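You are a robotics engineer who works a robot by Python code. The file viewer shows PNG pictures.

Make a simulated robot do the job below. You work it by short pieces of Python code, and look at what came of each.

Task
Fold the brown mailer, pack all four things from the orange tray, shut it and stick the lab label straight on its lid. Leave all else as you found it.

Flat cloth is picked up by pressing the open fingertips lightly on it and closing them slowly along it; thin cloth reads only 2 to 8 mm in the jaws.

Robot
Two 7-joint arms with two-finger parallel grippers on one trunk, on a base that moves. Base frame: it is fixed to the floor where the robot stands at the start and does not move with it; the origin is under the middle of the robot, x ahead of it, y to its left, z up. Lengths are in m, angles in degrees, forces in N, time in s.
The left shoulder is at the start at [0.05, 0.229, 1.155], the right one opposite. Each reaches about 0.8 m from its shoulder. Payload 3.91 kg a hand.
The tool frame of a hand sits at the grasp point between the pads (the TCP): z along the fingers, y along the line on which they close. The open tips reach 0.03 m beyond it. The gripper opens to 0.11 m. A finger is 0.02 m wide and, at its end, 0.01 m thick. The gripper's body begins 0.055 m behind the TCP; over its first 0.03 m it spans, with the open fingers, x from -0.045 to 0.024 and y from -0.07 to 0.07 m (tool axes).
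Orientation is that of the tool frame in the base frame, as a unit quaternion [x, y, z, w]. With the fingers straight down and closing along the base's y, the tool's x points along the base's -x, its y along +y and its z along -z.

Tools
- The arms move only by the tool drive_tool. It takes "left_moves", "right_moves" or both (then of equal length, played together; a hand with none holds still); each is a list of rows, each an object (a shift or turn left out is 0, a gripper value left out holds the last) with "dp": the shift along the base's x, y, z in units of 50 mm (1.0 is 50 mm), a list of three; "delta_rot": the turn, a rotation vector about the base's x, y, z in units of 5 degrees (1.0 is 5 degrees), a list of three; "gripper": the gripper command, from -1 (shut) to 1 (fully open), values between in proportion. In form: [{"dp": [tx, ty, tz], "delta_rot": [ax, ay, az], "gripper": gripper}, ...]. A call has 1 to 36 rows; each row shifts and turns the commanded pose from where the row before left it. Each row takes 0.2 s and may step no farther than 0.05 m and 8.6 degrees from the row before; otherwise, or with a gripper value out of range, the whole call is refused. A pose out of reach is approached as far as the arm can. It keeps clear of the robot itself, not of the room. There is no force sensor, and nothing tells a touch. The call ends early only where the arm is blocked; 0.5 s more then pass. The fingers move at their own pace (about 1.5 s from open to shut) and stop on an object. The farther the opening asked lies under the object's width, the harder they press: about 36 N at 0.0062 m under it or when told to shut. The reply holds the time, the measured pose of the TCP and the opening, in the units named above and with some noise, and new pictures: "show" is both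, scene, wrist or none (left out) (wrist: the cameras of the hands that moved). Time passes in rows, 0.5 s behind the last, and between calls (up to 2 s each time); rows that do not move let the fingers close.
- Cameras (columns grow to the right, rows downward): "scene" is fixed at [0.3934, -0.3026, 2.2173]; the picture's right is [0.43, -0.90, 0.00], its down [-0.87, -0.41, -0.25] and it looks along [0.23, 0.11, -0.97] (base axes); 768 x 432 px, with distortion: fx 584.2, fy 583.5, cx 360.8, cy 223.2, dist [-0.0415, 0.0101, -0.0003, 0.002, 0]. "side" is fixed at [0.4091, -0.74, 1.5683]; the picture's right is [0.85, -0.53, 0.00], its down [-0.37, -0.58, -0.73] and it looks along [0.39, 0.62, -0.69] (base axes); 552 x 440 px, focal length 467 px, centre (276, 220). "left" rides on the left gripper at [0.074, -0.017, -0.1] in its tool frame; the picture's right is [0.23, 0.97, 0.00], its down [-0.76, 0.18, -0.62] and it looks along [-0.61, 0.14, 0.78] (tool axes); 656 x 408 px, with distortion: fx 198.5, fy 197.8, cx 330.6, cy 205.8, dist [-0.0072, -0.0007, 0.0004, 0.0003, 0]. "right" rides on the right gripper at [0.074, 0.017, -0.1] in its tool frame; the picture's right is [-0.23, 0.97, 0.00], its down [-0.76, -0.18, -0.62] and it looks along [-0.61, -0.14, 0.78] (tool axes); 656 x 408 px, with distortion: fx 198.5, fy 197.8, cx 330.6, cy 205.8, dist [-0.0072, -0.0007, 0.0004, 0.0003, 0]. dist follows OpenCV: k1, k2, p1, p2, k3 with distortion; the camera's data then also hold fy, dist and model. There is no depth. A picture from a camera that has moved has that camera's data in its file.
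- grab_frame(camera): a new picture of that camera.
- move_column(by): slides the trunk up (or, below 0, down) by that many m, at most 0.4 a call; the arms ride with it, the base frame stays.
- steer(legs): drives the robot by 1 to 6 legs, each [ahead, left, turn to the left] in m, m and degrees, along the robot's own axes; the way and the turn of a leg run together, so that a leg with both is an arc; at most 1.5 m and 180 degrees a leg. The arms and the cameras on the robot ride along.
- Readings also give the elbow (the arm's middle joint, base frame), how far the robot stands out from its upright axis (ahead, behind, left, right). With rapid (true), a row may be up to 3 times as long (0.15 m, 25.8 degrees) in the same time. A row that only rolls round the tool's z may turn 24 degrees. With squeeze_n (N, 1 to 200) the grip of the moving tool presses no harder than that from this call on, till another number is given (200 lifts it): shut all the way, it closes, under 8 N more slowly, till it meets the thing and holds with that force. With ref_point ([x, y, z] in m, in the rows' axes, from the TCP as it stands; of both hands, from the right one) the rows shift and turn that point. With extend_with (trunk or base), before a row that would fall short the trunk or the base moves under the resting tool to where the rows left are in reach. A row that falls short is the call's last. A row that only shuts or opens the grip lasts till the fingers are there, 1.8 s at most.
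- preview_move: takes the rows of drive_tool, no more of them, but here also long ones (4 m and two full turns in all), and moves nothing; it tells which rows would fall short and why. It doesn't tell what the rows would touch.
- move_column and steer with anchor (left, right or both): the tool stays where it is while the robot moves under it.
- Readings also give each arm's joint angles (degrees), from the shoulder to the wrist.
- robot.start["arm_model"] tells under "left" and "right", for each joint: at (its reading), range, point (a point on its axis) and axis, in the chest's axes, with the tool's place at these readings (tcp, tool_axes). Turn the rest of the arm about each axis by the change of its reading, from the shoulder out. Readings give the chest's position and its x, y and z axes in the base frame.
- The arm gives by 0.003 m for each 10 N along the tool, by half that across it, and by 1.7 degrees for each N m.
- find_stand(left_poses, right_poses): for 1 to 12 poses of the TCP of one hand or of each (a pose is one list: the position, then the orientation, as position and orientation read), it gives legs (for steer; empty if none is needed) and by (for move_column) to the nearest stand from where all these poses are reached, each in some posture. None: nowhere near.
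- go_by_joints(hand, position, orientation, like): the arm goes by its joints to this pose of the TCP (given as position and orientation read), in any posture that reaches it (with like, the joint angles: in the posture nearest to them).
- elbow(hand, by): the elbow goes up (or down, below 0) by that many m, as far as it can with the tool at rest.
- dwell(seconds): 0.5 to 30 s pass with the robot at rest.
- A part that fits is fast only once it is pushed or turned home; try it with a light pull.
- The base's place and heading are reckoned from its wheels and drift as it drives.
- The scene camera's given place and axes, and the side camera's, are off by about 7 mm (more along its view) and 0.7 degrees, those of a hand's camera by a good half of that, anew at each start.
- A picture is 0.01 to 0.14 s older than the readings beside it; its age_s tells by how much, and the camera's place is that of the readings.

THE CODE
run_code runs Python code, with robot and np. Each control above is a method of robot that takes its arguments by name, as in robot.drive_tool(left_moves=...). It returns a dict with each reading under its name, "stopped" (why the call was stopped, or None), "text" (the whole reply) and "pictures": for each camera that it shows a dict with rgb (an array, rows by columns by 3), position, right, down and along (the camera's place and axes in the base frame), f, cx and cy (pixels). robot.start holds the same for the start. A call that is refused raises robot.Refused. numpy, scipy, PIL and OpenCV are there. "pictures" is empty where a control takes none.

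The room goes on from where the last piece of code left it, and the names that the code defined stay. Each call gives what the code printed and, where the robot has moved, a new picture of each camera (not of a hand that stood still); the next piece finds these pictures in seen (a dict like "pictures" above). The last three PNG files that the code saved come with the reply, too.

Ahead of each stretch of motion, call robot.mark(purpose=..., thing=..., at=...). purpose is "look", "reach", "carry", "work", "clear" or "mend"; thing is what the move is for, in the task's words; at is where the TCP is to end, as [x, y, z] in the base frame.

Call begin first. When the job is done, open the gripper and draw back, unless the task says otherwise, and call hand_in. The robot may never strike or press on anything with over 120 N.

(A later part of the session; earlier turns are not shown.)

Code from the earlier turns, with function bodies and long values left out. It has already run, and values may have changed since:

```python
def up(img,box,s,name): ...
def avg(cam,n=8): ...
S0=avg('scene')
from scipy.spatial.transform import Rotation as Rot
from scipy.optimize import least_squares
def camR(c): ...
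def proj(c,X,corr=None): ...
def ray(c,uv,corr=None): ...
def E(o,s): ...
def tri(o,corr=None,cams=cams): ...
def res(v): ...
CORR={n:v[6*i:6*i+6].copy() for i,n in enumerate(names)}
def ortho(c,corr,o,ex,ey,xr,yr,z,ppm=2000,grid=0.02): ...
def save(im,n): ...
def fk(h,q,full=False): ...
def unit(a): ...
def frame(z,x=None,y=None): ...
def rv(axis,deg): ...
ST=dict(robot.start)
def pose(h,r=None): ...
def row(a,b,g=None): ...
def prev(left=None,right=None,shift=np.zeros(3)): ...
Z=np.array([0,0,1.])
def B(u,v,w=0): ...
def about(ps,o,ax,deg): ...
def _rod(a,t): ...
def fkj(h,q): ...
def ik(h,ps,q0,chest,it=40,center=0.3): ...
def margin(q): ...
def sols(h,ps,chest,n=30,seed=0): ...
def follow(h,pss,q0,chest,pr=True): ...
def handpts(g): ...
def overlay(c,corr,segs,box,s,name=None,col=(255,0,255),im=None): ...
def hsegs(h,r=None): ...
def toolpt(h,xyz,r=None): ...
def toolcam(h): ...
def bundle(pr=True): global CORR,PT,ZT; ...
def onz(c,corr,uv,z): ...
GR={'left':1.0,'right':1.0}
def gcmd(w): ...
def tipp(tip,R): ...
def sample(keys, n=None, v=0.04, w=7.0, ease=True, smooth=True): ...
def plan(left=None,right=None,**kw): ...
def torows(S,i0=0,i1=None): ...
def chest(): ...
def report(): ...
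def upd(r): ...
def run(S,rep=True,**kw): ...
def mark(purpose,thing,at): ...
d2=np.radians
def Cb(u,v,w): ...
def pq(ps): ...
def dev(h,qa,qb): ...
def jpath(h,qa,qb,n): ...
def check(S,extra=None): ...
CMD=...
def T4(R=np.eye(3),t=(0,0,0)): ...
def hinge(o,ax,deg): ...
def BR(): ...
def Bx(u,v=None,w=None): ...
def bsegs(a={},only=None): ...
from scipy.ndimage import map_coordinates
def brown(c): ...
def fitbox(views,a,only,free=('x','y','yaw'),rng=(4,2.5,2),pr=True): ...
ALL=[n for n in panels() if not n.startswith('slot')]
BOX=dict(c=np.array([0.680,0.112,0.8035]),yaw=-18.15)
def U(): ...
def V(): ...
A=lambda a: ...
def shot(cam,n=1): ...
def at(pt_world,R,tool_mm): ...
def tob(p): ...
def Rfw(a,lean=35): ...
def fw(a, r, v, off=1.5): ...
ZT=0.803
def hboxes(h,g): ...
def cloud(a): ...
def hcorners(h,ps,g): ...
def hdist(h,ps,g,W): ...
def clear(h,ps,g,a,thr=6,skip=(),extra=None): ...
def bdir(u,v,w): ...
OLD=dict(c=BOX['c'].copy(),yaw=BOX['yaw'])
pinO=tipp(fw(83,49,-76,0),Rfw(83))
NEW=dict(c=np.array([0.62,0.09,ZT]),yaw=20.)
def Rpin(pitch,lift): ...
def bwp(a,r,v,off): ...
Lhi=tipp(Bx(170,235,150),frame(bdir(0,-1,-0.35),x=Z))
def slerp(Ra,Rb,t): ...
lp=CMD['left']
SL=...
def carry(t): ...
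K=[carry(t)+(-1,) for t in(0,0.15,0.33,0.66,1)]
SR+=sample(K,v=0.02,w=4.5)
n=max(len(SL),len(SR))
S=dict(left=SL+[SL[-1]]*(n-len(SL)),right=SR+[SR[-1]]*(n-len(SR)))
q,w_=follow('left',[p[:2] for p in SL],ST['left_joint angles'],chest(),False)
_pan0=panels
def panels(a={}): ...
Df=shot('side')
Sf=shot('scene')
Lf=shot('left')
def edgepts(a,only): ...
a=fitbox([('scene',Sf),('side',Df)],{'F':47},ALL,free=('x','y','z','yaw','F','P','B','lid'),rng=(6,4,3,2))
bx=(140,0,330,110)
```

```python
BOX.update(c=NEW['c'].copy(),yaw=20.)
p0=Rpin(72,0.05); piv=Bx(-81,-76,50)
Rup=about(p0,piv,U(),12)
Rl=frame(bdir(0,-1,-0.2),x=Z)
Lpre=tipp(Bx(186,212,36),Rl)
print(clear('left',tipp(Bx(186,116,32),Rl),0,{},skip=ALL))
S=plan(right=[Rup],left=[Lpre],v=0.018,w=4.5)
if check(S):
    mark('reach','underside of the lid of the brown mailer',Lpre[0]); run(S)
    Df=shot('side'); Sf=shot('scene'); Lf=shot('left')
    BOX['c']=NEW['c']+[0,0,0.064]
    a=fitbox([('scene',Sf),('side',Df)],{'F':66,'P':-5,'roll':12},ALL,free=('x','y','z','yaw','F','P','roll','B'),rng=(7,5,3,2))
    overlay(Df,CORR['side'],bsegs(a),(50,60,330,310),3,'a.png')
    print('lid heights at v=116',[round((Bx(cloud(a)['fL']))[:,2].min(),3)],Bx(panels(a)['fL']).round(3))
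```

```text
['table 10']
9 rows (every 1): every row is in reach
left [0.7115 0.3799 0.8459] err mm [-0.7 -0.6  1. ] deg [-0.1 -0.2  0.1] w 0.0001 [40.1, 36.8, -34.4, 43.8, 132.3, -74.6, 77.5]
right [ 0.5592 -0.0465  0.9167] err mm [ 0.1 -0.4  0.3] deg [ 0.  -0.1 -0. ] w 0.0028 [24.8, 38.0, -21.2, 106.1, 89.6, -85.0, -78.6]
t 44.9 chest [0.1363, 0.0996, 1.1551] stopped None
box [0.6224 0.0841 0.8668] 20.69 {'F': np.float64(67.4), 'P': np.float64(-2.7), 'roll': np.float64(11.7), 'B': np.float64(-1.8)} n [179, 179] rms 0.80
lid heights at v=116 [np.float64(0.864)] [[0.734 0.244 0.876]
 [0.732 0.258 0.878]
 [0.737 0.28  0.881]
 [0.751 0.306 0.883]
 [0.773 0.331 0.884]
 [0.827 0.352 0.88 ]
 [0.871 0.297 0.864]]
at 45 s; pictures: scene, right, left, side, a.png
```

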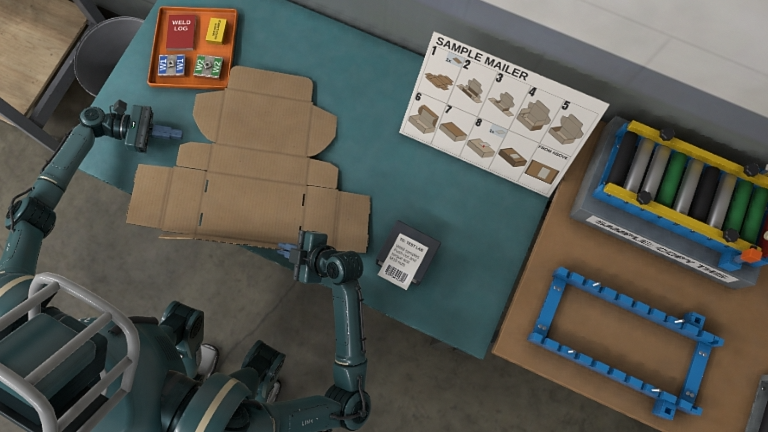

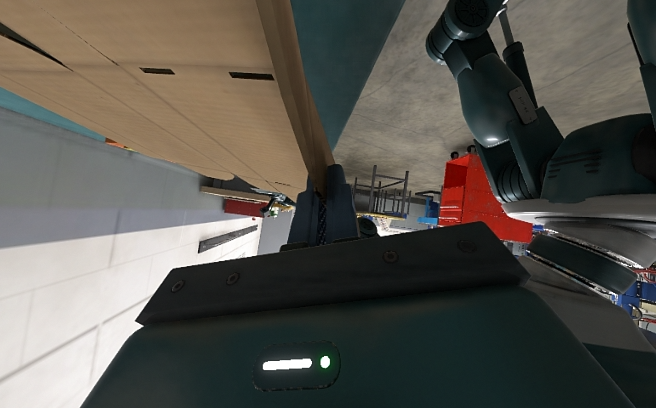

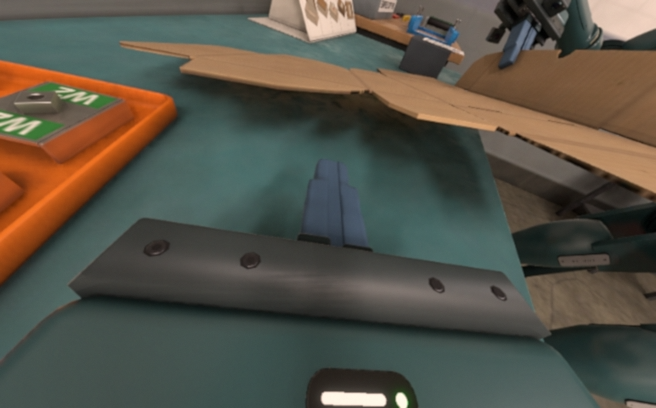

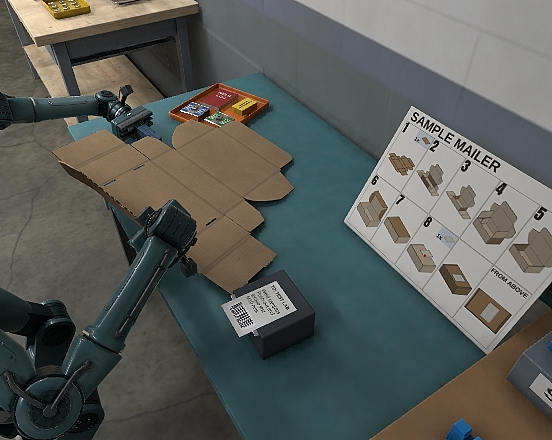

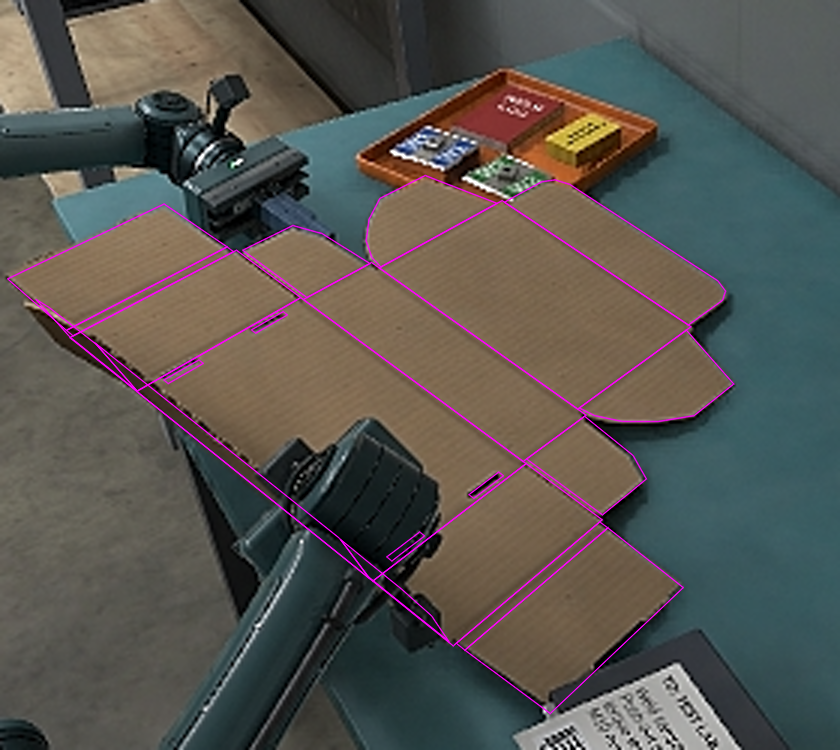

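```python
BOX.update(c=NEW['c'].copy(),yaw=20.)
Lin=tipp(Bx(186,113,33),Rl)
SL=sample([CMD['left']+(-1,),Lin],v=0.025)
SR=[CMD['right']+(-1,)]*3+sample([CMD['right']+(-1,),Rpin(73,0.002)],v=0.012,w=3)
n=len(SR); S=dict(left=SL+[SL[-1]]*(n-len(SL)),right=SR)
if check(S):
    mark('carry','brown mailer',SR[-1][0]); run(S)
    Df=shot('side'); Sf=shot('scene'); Lf=shot('left')
    a=fitbox([('scene',Sf),('side',Df)],{'F':65,'P':8,'roll':0},ALL,free=('x','y','yaw','F','P','roll','B','fL'),rng=(7,5,3,2))
for lean,u_ in((15,-20),(20,-15),(20,-20),(22,-12)):
    Rhold=tipp(Bx(u_,10,10*np.sin(d2(lean))-5),frame(bdir(np.sin(d2(lean)),0,-np.cos(d2(lean))),y=V()))
    print(lean,u_,clear('right',Rhold,0.09,dict(F=80,B=145,lid=-28),8))
```

```text
10 rows (every 1): every row is in reach
left [0.7451 0.2893 0.8422] err mm [-1.   1.9  0.3] deg [ 0.  -0.1  0. ] w 0.0001 [43.9, 27.9, -39.1, 43.5, 129.8, -65.3, 79.8]
right [ 0.5551 -0.0333  0.8738] err mm [-0.4 -0.7 -0.1] deg [ 0.3 -0.3 -0.2] w 0.0028 [25.0, 36.7, -28.1, 108.5, 75.6, -84.3, -76.1]
t 47.3 chest [0.1365, 0.0995, 1.1552] stopped None
box [0.6261 0.0853 0.803 ] 19.39 {'F': np.float64(74.6), 'P': np.float64(13.9), 'roll': np.float64(1.2), 'B': np.float64(-2.4), 'fL': np.float64(15.1)} n [169, 155] rms 0.77
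15 -20 ['tip/base -4', 'body/lid 1', 'conn/lid -10', 'wrist/lid -26', 'wrist/tuck -34', 'table -2']
20 -15 ['tip/base -4', 'conn/lid -11', 'wrist/lid -15', 'wrist/tuck -21', 'table -2']
20 -20 ['tip/base -3', 'conn/lid -7', 'wrist/lid -10', 'wrist/tuck -17', 'table -2']
22 -12 ['tip/base -3', 'conn/lid -10', 'wrist/lid -11', 'wrist/tuck -16', 'table -2']
at 47 s; pictures: scene, right, left, side
```

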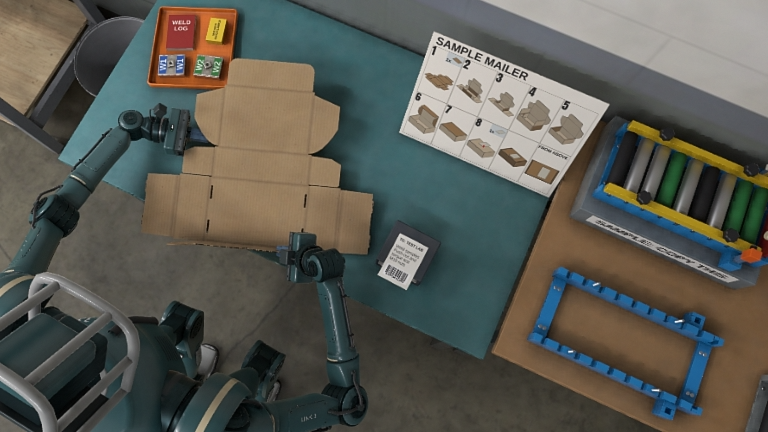

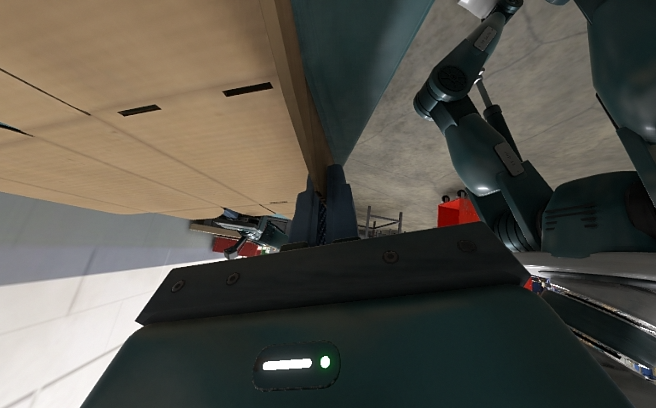

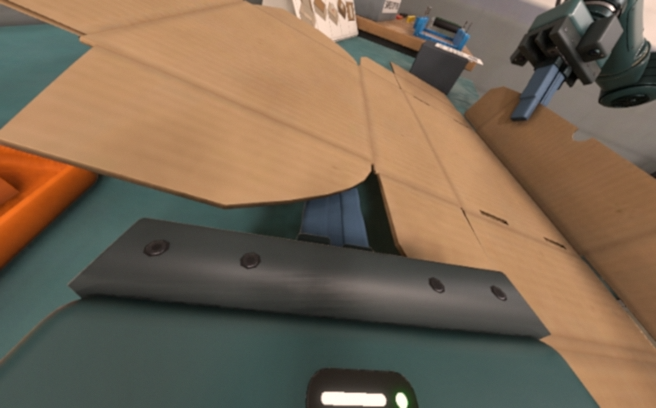

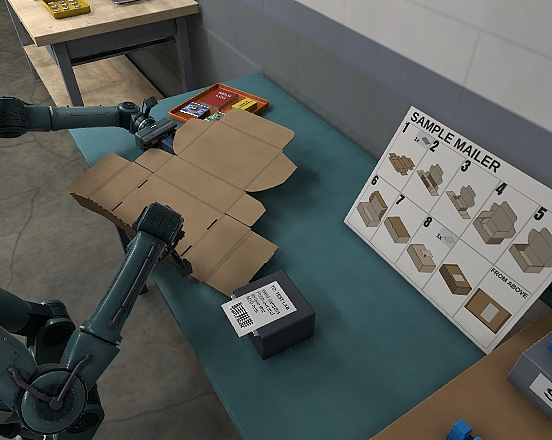

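```python
BOX.update(c=np.array([0.623,0.088,ZT]),yaw=19.6)
lean=26; Rh=frame(bdir(np.sin(d2(lean)),0,-np.cos(d2(lean))),y=V())
Rhold=tipp(Bx(-18,12,10*np.sin(d2(lean))-5),Rh)
rp=CMD['right']
keys=[(rp[0]+[0,0,0.003],rp[1],gcmd(0.04)),(rp[0]-0.03*rp[1][:,2]+Z*0.035,slerp(rp[1],Rh,0.1),gcmd(0.05)),
      tipp(Bx(-70,-40,112),slerp(rp[1],Rh,0.55))+(gcmd(0.08),),tipp(Bx(-35,5,75),slerp(rp[1],Rh,0.93))+(gcmd(0.09),),tipp(Bx(-19,12,25),Rh),Rhold+(None,2.5)]
S=plan(right=keys,v=0.03,w=7.5)
for i,p in enumerate(S['right']):
    c=clear('right',p,(p[2]+1)*0.055,dict(F=68,P=12),4)
    if c: print(i,c)
print(clear('right',Rhold,0.09,dict(F=80,B=145,lid=-25),8))
if check(S):
    mark('reach','base panel of the brown mailer',Rhold[0]); run(S)
    Df=shot('side'); Sf=shot('scene'); Lf=shot('left')
    a=fitbox([('scene',Sf),('side',Df)],{'F':75,'B':30,'fL':15,'lid':0},ALL,free=('x','y','yaw','F','B','lid','fL'),rng=(7,5,3,2))
    overlay(Df,CORR['side'],bsegs(a),(50,60,330,310),3,'a.png')
```

```text
0 ['tip/F -1', 'finger/F -1']
1 ['tip/F -4', 'finger/F -6']
2 ['tip/F -2', 'finger/F -4']
3 ['tip/F -3', 'finger/F 1']
18 ['tip/base -3', 'table 7']
19 ['tip/base -3', 'table -0']
20 ['tip/base -3', 'finger/base 3', 'table -2']
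['tip/base -3', 'conn/lid -2', 'wrist/lid -1', 'wrist/tuck -6', 'table -2']
21 rows (every 1): every row is in reach
left [0.744  0.2883 0.8414] err mm [-2.1  0.9 -0.5] deg [ 0.1 -0.1 -0.1] w 0.0001 [43.8, 27.8, -39.1, 43.3, 129.7, -65.3, 79.6]
right [0.5882 0.0896 0.8396] err mm [-1.4  0.7 10.3] deg [ 0.3 -0.9 -0.2] w 0.0889 [28.1, 8.4, -46.9, 105.0, 13.4, -93.9, 31.5]
t 52.1 chest [0.1344, 0.0993, 1.1554] stopped None
box [0.6251 0.0902 0.803 ] 18.19 {'F': np.float64(70.5), 'B': np.float64(29.7), 'fL': np.float64(15.8), 'lid': np.float64(-7.3)} n [181, 165] rms 1.48
at 52 s; pictures: scene, right, side, a.png
```

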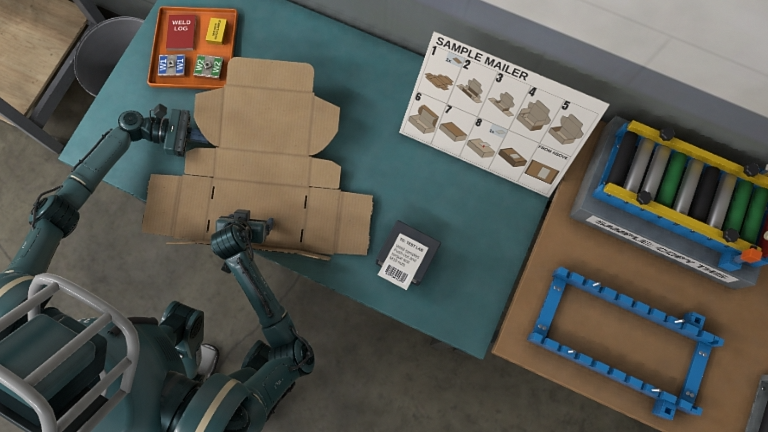

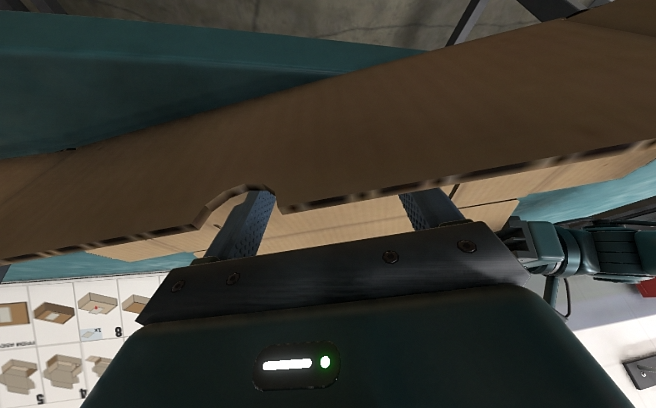

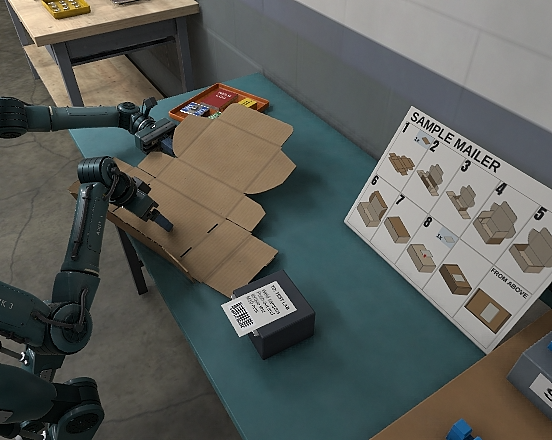

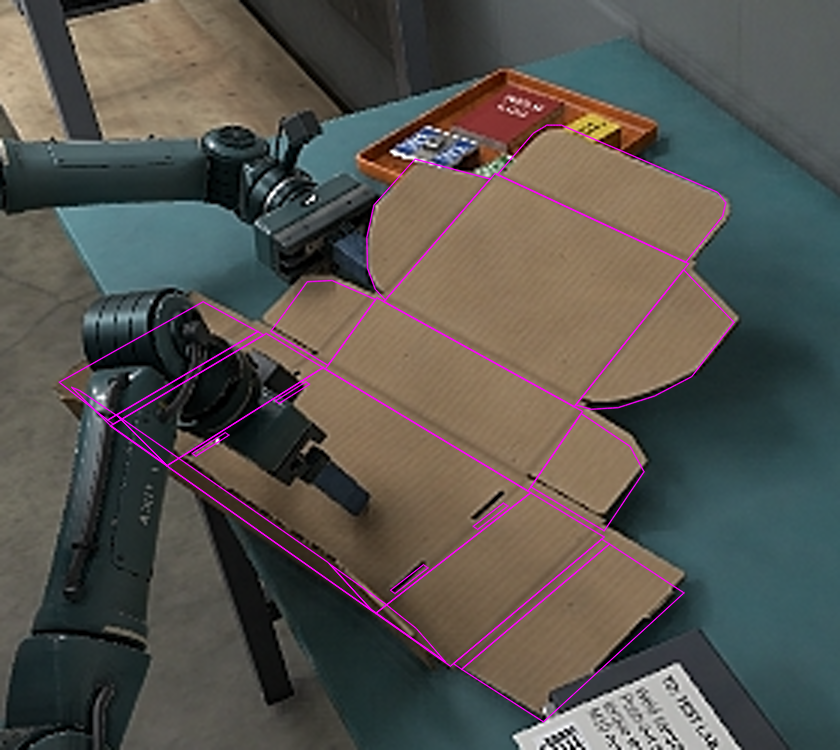

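```python
BOX.update(c=np.array([0.623,0.088,ZT]),yaw=19.6)
a=fitbox([('scene',Sf),('side',Df)],{'F':70,'B':15,'P':7,'fL':15,'lid':0,'roll':0},ALL,free=('x','y','yaw','F','B','lid','fL','P','roll'),rng=(6,4,3,2))
overlay(Df,CORR['side'],bsegs(a)+list(hsegs('right')),(50,80,330,310),4,'a.png')
overlay(Lf,CORR['left'],bsegs(a),(0,0,656,300),2,'b.png')
```

```text
box [0.6232 0.0843 0.803 ] 19.35 {'F': np.float64(82.2), 'B': np.float64(4.0), 'P': np.float64(10.3), 'fL': np.float64(16.5), 'lid': np.float64(4.3), 'roll': np.float64(1.6)} n [190, 189] rms 0.83
at 52 s; pictures: a.png, b.png
```

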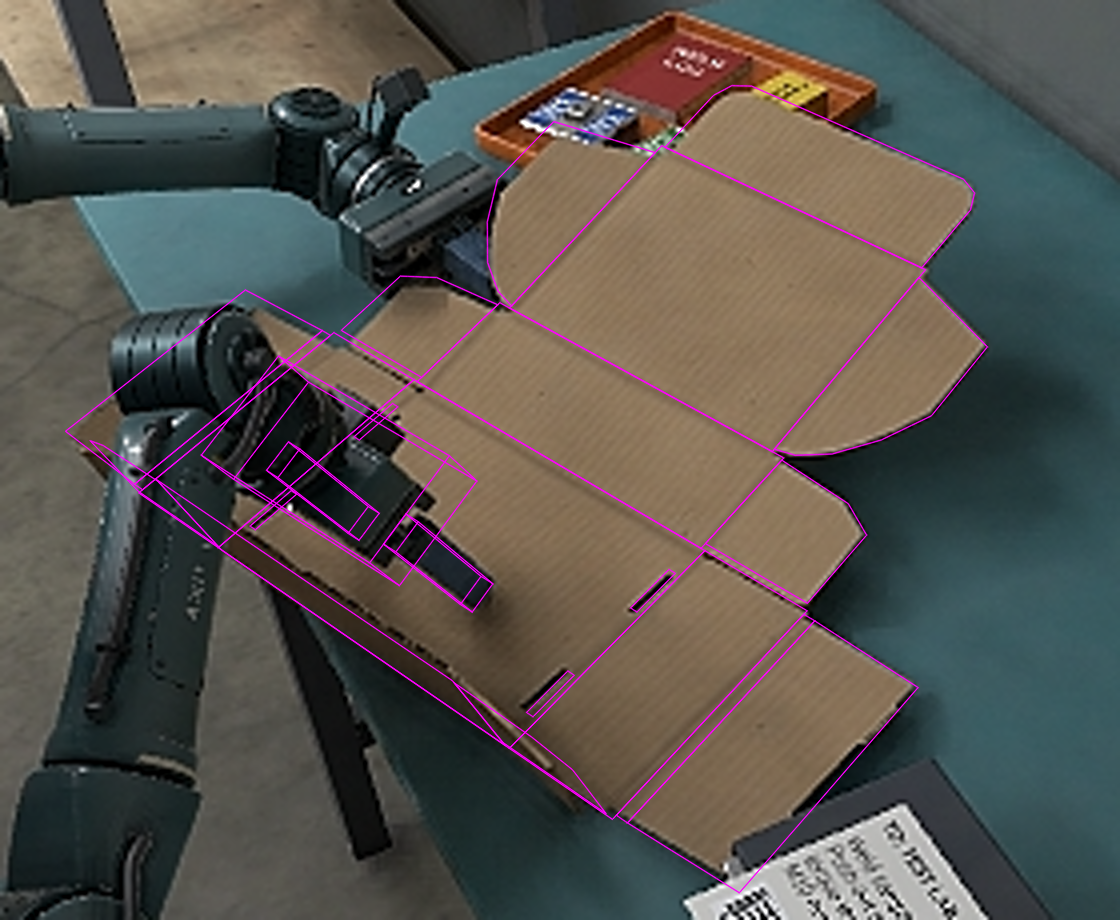

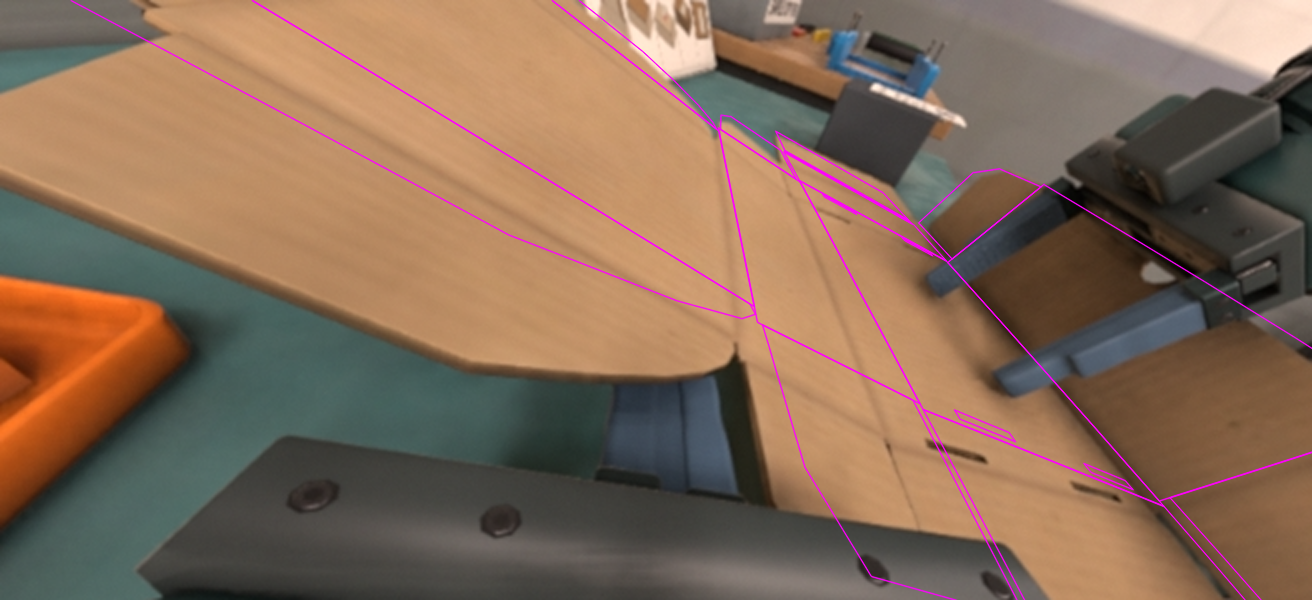

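```python
_pan0_flat=_pan0({})
def ppt(a,n,u,v):
    p=_pan0_flat[n]; w=np.array([u,v,1.])@np.linalg.pinv(np.c_[p[:,:2],np.ones(len(p))]); return w@panels(a)[n]
def fitbox(views,a,only,free=('x','y','yaw'),rng=(4,2.5,2),pts=(),pw=2.0,ew=1.0,pr=True):
    a=dict(a)
    def setp(v,base):
        aa=dict(base[2]); BOX['c']=base[0].copy(); BOX['yaw']=base[1]
        for k,x in zip(free,v):
            if k in('x','y','z'): BOX['c']['xyz'.index(k)]+=x/1000
            elif k=='yaw': BOX['yaw']+=x
            else: aa[k]=aa.get(k,0)+x
        return aa
    for r_ in rng:
        M=[]
        if views: Ep=edgepts(a,only)
        for n,c in views:
            b=brown(c); u0=proj(c,Bx(Ep[:,0]),CORR[n]); tg=proj(c,Bx(Ep[:,0]+Ep[:,1]),CORR[n])-u0; ou=proj(c,Bx(Ep[:,0]+Ep[:,2]),CORR[n])-u0
            nr=np.c_[-tg[:,1],tg[:,0]]; nr/=np.linalg.norm(nr,axis=1)[:,None]; nr*=np.sign((nr*ou).sum(1))[:,None]
            s=np.arange(-r_-2,r_+2.01,0.25); U_=u0[:,None]+nr[:,None]*s[None,:,None]-0.5
            pf=map_coordinates(b,[U_[...,1],U_[...,0]],order=1,cval=np.nan); gp=map_coordinates(c['rgb'][...,1].astype(float),[U_[...,1],U_[...,0]],order=1)
            ins=pf[:,:4].mean(1); out=pf[:,-4:].mean(1); ok=(ins>0.04)&(ins<0.22)&(out<-0.06)&np.isfinite(pf).all(1)&(gp[:,-4:].mean(1)>45)
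            off=s[0]+0.25*(np.clip((pf-out[:,None])/(ins-out+1e-9)[:,None],0,1).sum(1)-0.5)
            M.append((n,c,ok,u0+nr*np.nan_to_num(off)[:,None],nr))
        base=(BOX['c'].copy(),BOX['yaw'],dict(a))
        def pres(aa): return [proj(c,Bx(ppt(aa,*m)),CORR[n])[0]-np.array(uv) for n,c,m,uv in pts]
        def res(v):
            aa=setp(v,base); r=[np.array(v)*0.01]
            if views: W=Bx(edgepts(aa,only)[:,0]); r+=[ew*((proj(c,W[ok],CORR[n])-u[ok])*nr[ok]).sum(1) for n,c,ok,u,nr in M]
            return np.concatenate(r+[pw*x for x in pres(aa)])
        sol=least_squares(res,np.zeros(len(free)),loss='soft_l1',f_scale=1.0); a=setp(sol.x,base)
    if pr:
        print('box',BOX['c'].round(4),round(BOX['yaw'],2),{k:round(float(x),1) for k,x in a.items()},'n',[int(m[2].sum()) for m in M],'rms %.2f'%np.sqrt(np.mean(sol.fun**2)))
        if pts: print(' pt res',np.round(np.linalg.norm(pres(a),axis=1),1))
    return a
e=E((0,0),2); e2=E((50,80),4)
pts=[('left',Lf,('base',42.5,118),e(957,451)),('left',Lf,('base',-42.5,118),e(1096,491)),('left',Lf,('base',82,123),e(888,446)),('left',Lf,('lid',158,113),e(737,350)),('left',Lf,('base',-82,123),e(1160,513)),
('side',Df,('base',42.5,-118),e2(651,591)),('side',Df,('base',-42.5,-118),e2(545,689)),('side',Df,('base',82,123),e2(421,390)),('side',Df,('base',82,-123),e2(706,552))]
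a=fitbox([('scene',Sf),('side',Df)],a,ALL,free=('x','y','z','yaw','F','B','lid','fL','P','roll'),rng=(6,4,3,2),pts=pts,ew=0.5)
print(Bx(panels(a)['base']).round(3))
overlay(Lf,CORR['left'],bsegs(a),(0,0,656,300),2,'b.png')
```

```text
box [0.6234 0.0893 0.8027] 19.28 {'F': 73.1, 'B': 11.7, 'P': 5.9, 'fL': 12.8, 'lid': 2.6, 'roll': 0.2} n [140, 79] rms 1.00
 pt res [0.9 0.5 4.1 5.1 1.5 0.6 0.4 0.7 1. ]
[[ 0.588 -0.054  0.802]
 [ 0.74  -0.001  0.819]
 [ 0.658  0.233  0.82 ]
 [ 0.506  0.18   0.803]]
at 52 s; pictures: b.png
```

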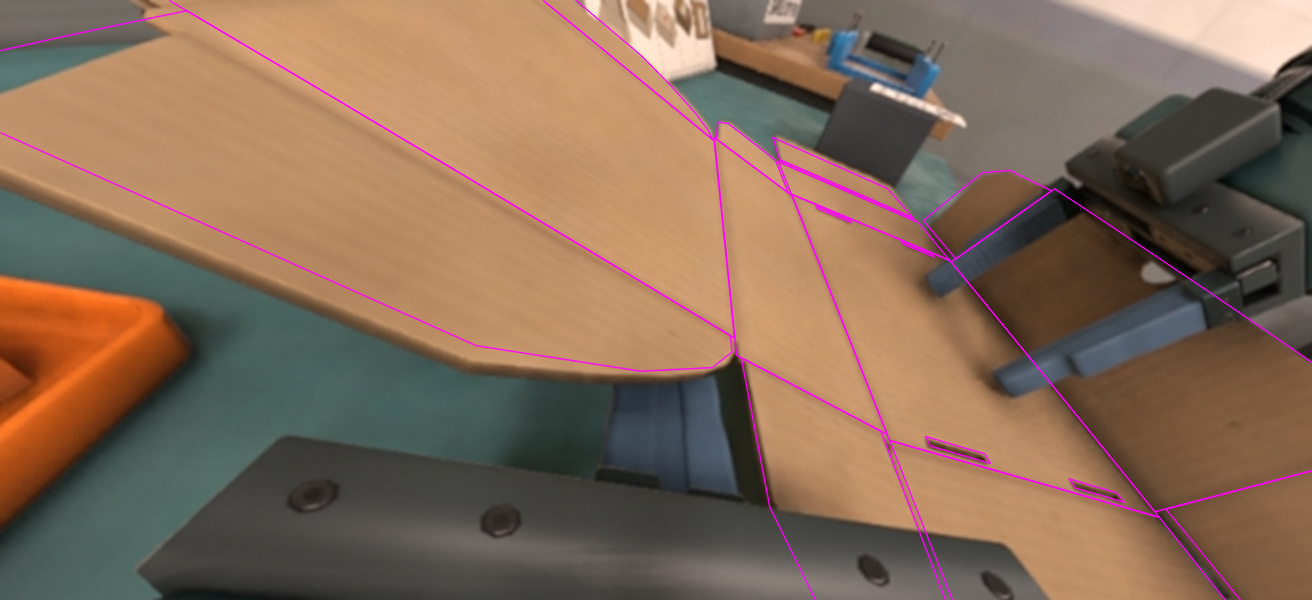

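```python
BOX.update(c=np.array([0.6234,0.0893,ZT]),yaw=19.3)
def Lb(a_,r_,v_,d_,off=12): return tipp(bwp(a_,r_,v_,off),frame(-bdir(*d_),x=Z))
keys=[Lb(38,107,113,(0,1,0.12)),Lb(55,104,113,(0,1,0.1)),Lb(72,100,110,(0.1,1,0.1))]
S=plan(left=keys,v=0.012,w=4)
if check(S):
    mark('work','fold up the back wall of the brown mailer',keys[-1][0]); run(S)
    Df=shot('side'); Sf=shot('scene'); Lf=shot('left')
    a=fitbox([('scene',Sf),('side',Df)],{'F':73,'B':68,'fL':15,'lid':5},['sL','iL','sR','iR','tL','tR'],free=('x','y','yaw'),rng=(5,3,2))
    overlay(Df,CORR['side'],bsegs(a),(50,20,330,310),3.5,'a.png')
```

```text
9 rows (every 1): every row is in reach
left [0.6956 0.2634 0.8964] err mm [-0.8  0.5  0.5] deg [ 0.2 -0.1  0.3] w 0.0001 [36.7, 34.7, -36.3, 65.3, 132.1, -63.8, 87.5]
right [0.5887 0.0891 0.8343] err mm [-0.9  0.2  5. ] deg [ 0.  -0.6 -0.2] w 0.0889 [27.9, 8.5, -47.0, 104.6, 13.5, -93.5, 31.3]
t 54.5 chest [0.1337, 0.0997, 1.156] stopped None
box [0.6248 0.0873 0.803 ] 19.01 {'F': 73.0, 'B': 68.0, 'fL': 15.0, 'lid': 5.0} n [64, 38] rms 0.99
at 54 s; pictures: scene, right, left, side, a.png
```

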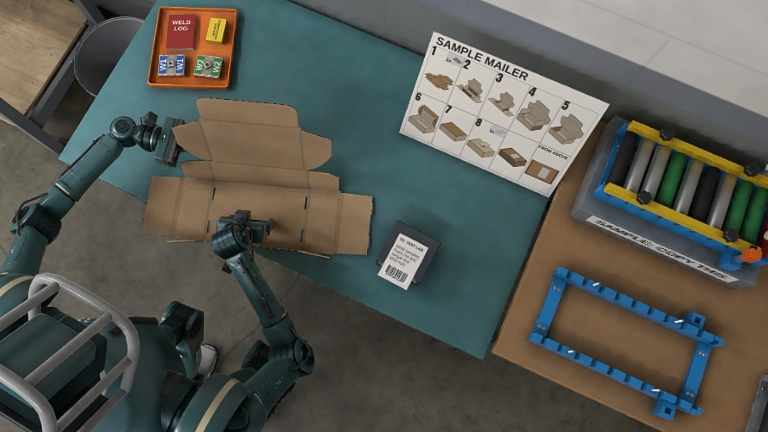

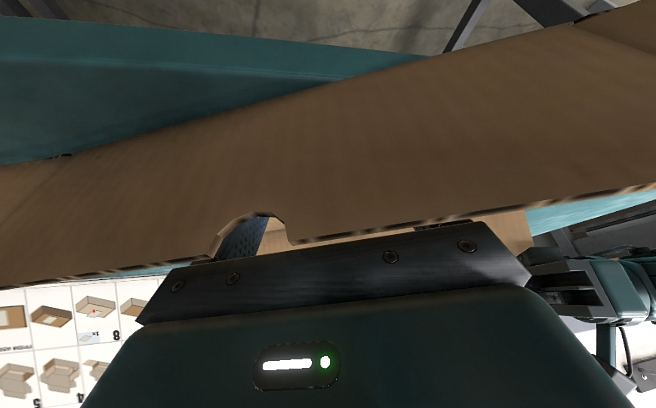

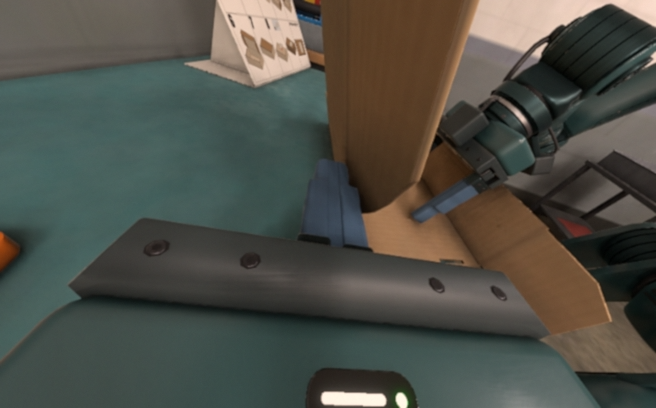

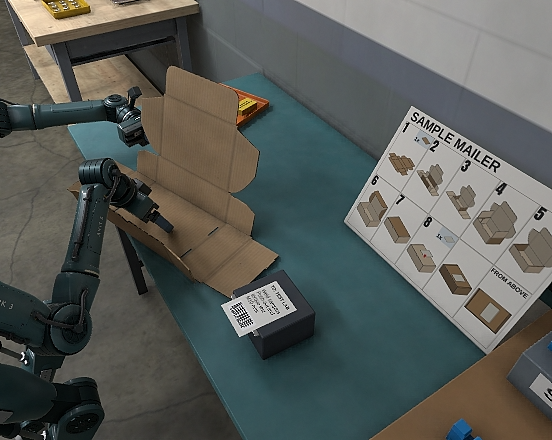

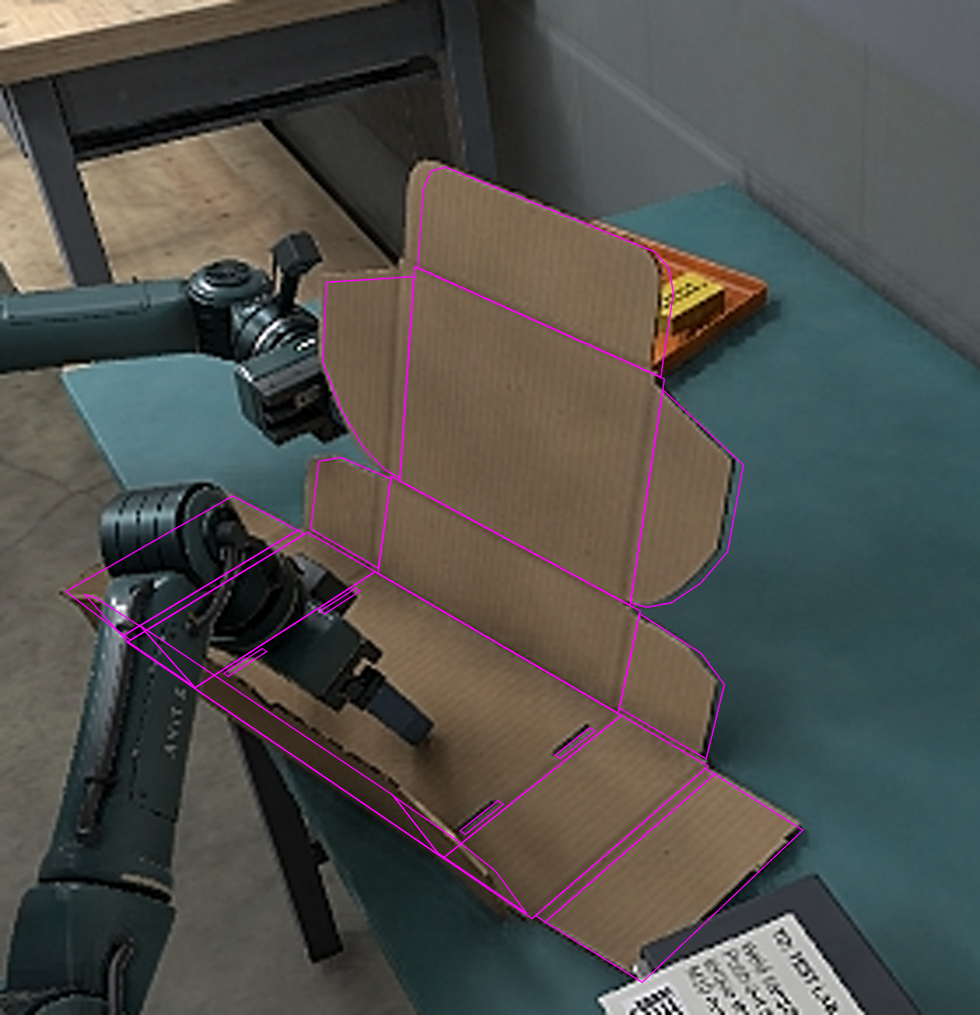

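```python
BOX.update(c=np.array([0.6238,0.0890,ZT]),yaw=19.1)
def corner_on(R,g,nrm,pt):
    # pose that puts the fingertip corner that leads against -nrm at pt
    cs=np.array([(x,y,30) for x in(-9.5,9.5) for y in(-(g*500+9),g*500+9)]); k=np.argmin(cs@R.T@nrm); return at(pt,R,cs[k])
def Lb2(a_,r_,v_,d_): return corner_on(frame(-bdir(*d_),x=Z),0,bdir(np.sin(d2(a_)),0,-np.cos(d2(a_))),bwp(a_,r_,v_,1.5))
kl=[Lb2(86,90,100,(0.27,1,0.22)),Lb2(98,70,96,(0.38,0.82,0.42)),Lb2(114,57,95,(0.36,0.76,0.52)),Lb2(134,56,95,(0.28,0.72,0.62)),Lb2(152,56,95,(0.2,0.68,0.7))]
rp=CMD['right']; piv=rp[0]+rp[1]@np.array([0.008,0,0.028])
Rlean=about(rp,piv,V(),-20)
S=plan(left=kl,v=0.011,w=4); n=len(S['left'])
S['right']=[about(rp,piv,V(),-20*min(1,(i+1)/(n*0.65)))+(GR['right'],) for i in range(n)]
for k,a_ in zip(kl,(86,98,114,134,146)): print(a_,clear('left',k,0,dict(F=73,B=a_,lid=0,fL=5),5))
print(clear('right',Rlean,0.09,dict(F=60,B=145,lid=0),6))
if check(S):
    mark('work','crease the back wall of the brown mailer',kl[-1][0]); run(S)
    Df=shot('side'); Sf=shot('scene'); Lf=shot('left')
    a={'F':60,'B':145}
    overlay(Df,CORR['side'],bsegs(a),(20,60,300,310),3.5,'a.png'); overlay(Lf,CORR['left'],bsegs(a),(150,0,656,280),2.5,'b.png')
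```

```text
86 ['tip/B 2', 'finger/B 4', 'tip/lid 1', 'finger/eBL 3', 'tip/fL 4', 'finger/fL 1']
98 ['tip/B 1', 'finger/B 5', 'finger/fL 5']
114 ['tip/B 0']
134 ['tip/B 0']
146 ['tip/B -3', 'finger/B 4']
['tip/base -2', 'body/F -2', 'conn/lid -10', 'wrist/lid -10', 'wrist/tuck -21', 'table -2']
15 rows (every 1): every row is in reach
left [0.633  0.204  0.8638] err mm [ 1.5 -0.4  6.8] deg [-0.4 -1.   0.1] w 0.0001 [50.6, 41.0, -61.0, 88.0, 98.4, -60.3, 121.9]
right [0.5791 0.0837 0.8314] err mm [-1.6 -2.   5.5] deg [ 0.4 -0.8 -0. ] w 0.0891 [17.8, 15.9, -50.8, 113.2, -2.7, -72.9, 37.2]
t 57.8 chest [0.1345, 0.1004, 1.1553] stopped None
at 58 s; pictures: scene, right, left, side, a.png, b.png
```

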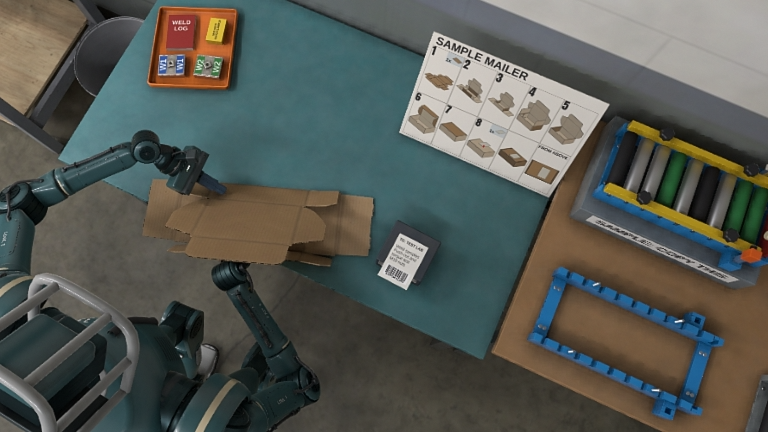

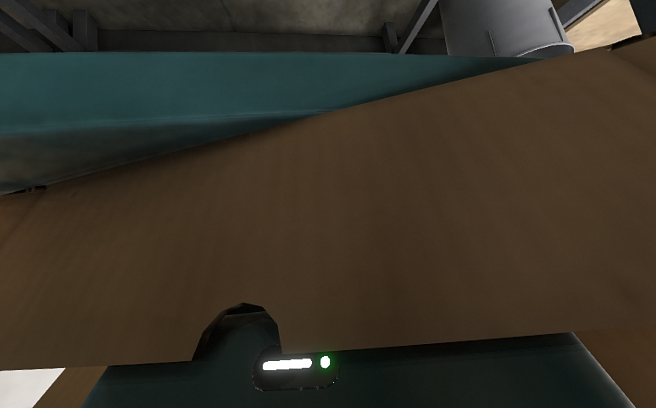

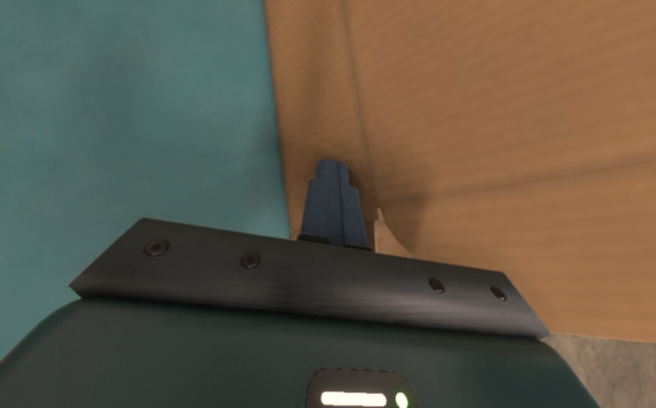

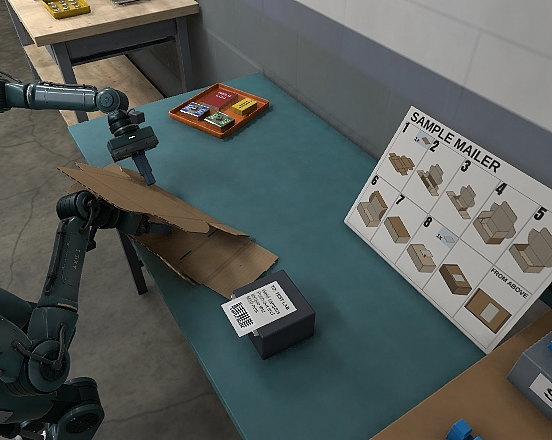

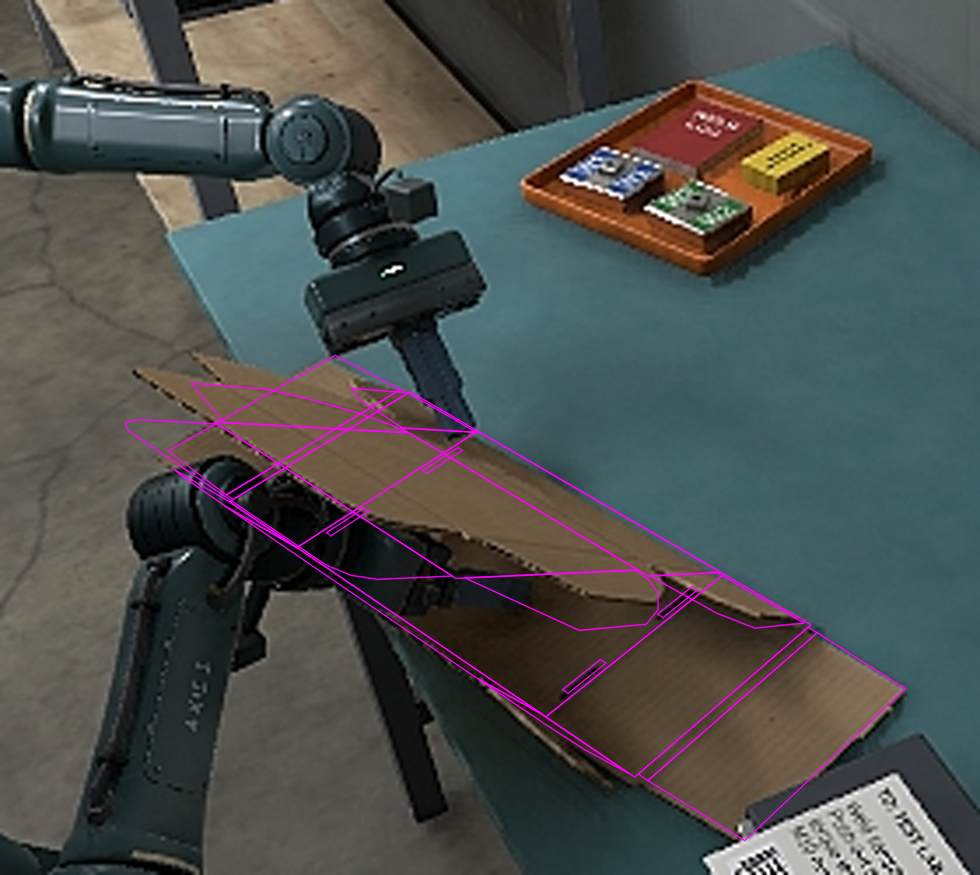

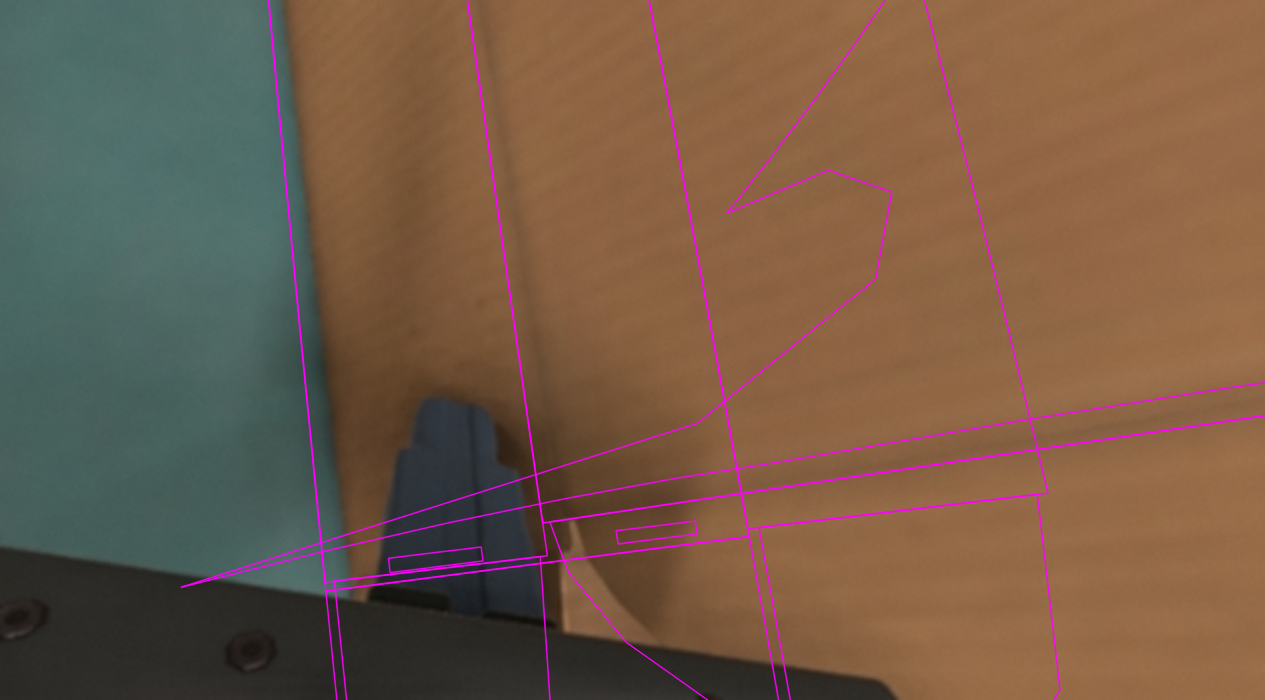

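```python
e=E((150,0),2.5); e2=E((20,60),3.5)
pts=[('left',Lf,('lid',158,113),e(571,520)),('side',Df,('lid',158,-113),e2(653,574)),('side',Df,('eBR',85,-198),e2(813,628)),('side',Df,('iR',75,-284),e2(903,690))]
a=fitbox([('scene',Sf),('side',Df)],{'F':60,'B':140,'lid':-4,'eBR':-10,'eBL':-10},[n for n in ALL if n not in('F','eFL','eFR')],free=('x','y','yaw','B','lid'),rng=(5,3,2),pts=pts,pw=1.5)
overlay(Df,CORR['side'],bsegs(a),(20,130,300,310),4,'a.png'); overlay(Sf,CORR['scene'],bsegs(a),(130,160,390,290),5,'b.png')
```

```text
box [0.62   0.0839 0.803 ] 19.64 {'F': 60.0, 'B': 125.9, 'lid': 10.6, 'eBR': -10.0, 'eBL': -10.0} n [153, 218] rms 1.99
 pt res [20.6  9.6  5.9  1.3]
at 58 s; pictures: a.png, b.png
```

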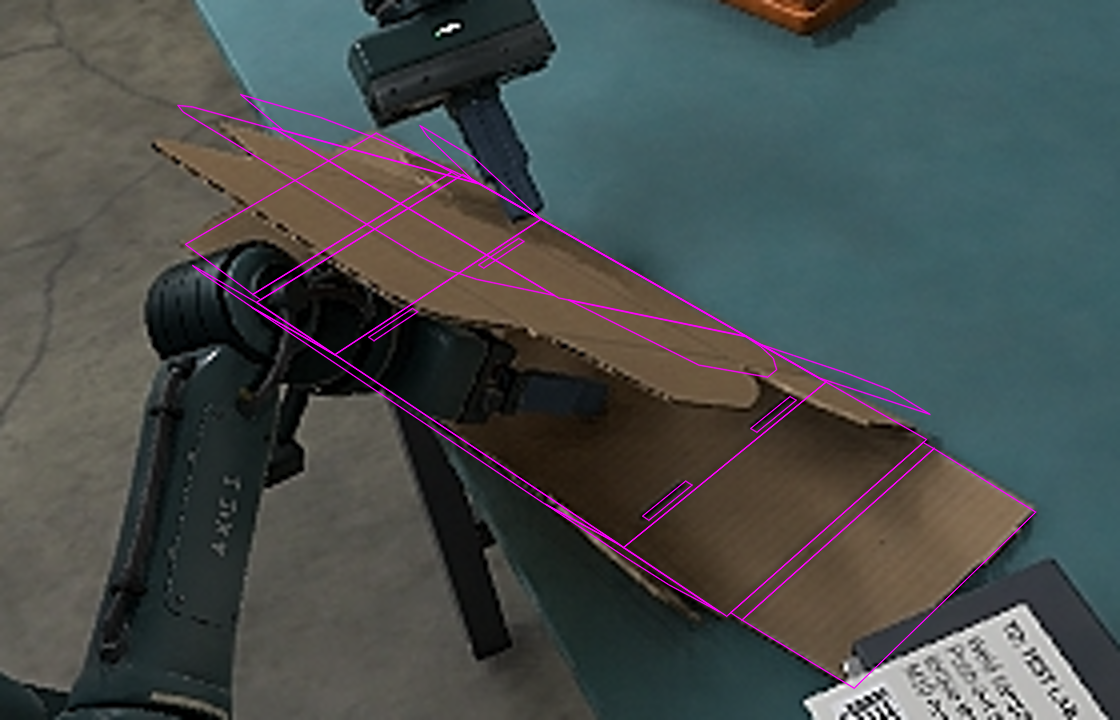

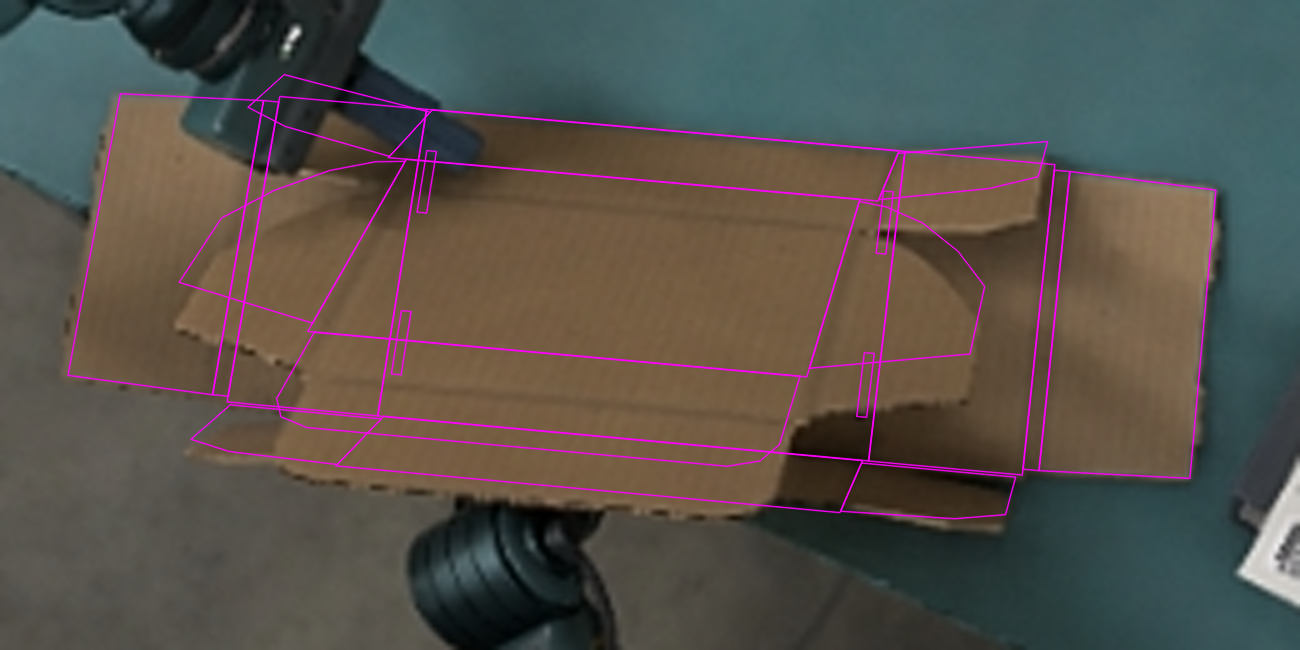

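```python
e3=E((130,160),5)
pts=[('left',Lf,('lid',158,113),e(571,520)),('side',Df,('lid',158,-113),e2(653,574)),('side',Df,('iR',75,-284),e2(903,690)),
('scene',Sf,('lid',158,-113),e3(872,235)),('scene',Sf,('fR',285,-181),e3(968,402)),('scene',Sf,('lid',315,-112),e3(792,424)),('scene',Sf,('iR',75,-284),e3(1218,188)),('scene',Sf,('iR',-75,-284),e3(1192,478)),('scene',Sf,('iL',75,284),e3(116,96)),('scene',Sf,('iL',-75,284),e3(66,375))]
a=fitbox([],{'F':60,'B':140,'lid':-4},[],free=('x','y','yaw','B','lid'),rng=(1,),pts=pts)
```

```text
box [0.6186 0.0854 0.803 ] 19.95 {'F': 60.0, 'B': 144.1, 'lid': -7.2} n [] rms 2.71
 pt res [1.3 4.8 0.4 3.4 0.7 2.3 1.3 1.  0.4 1. ]
at 58 s; pictures: none, as the robot has not moved
```

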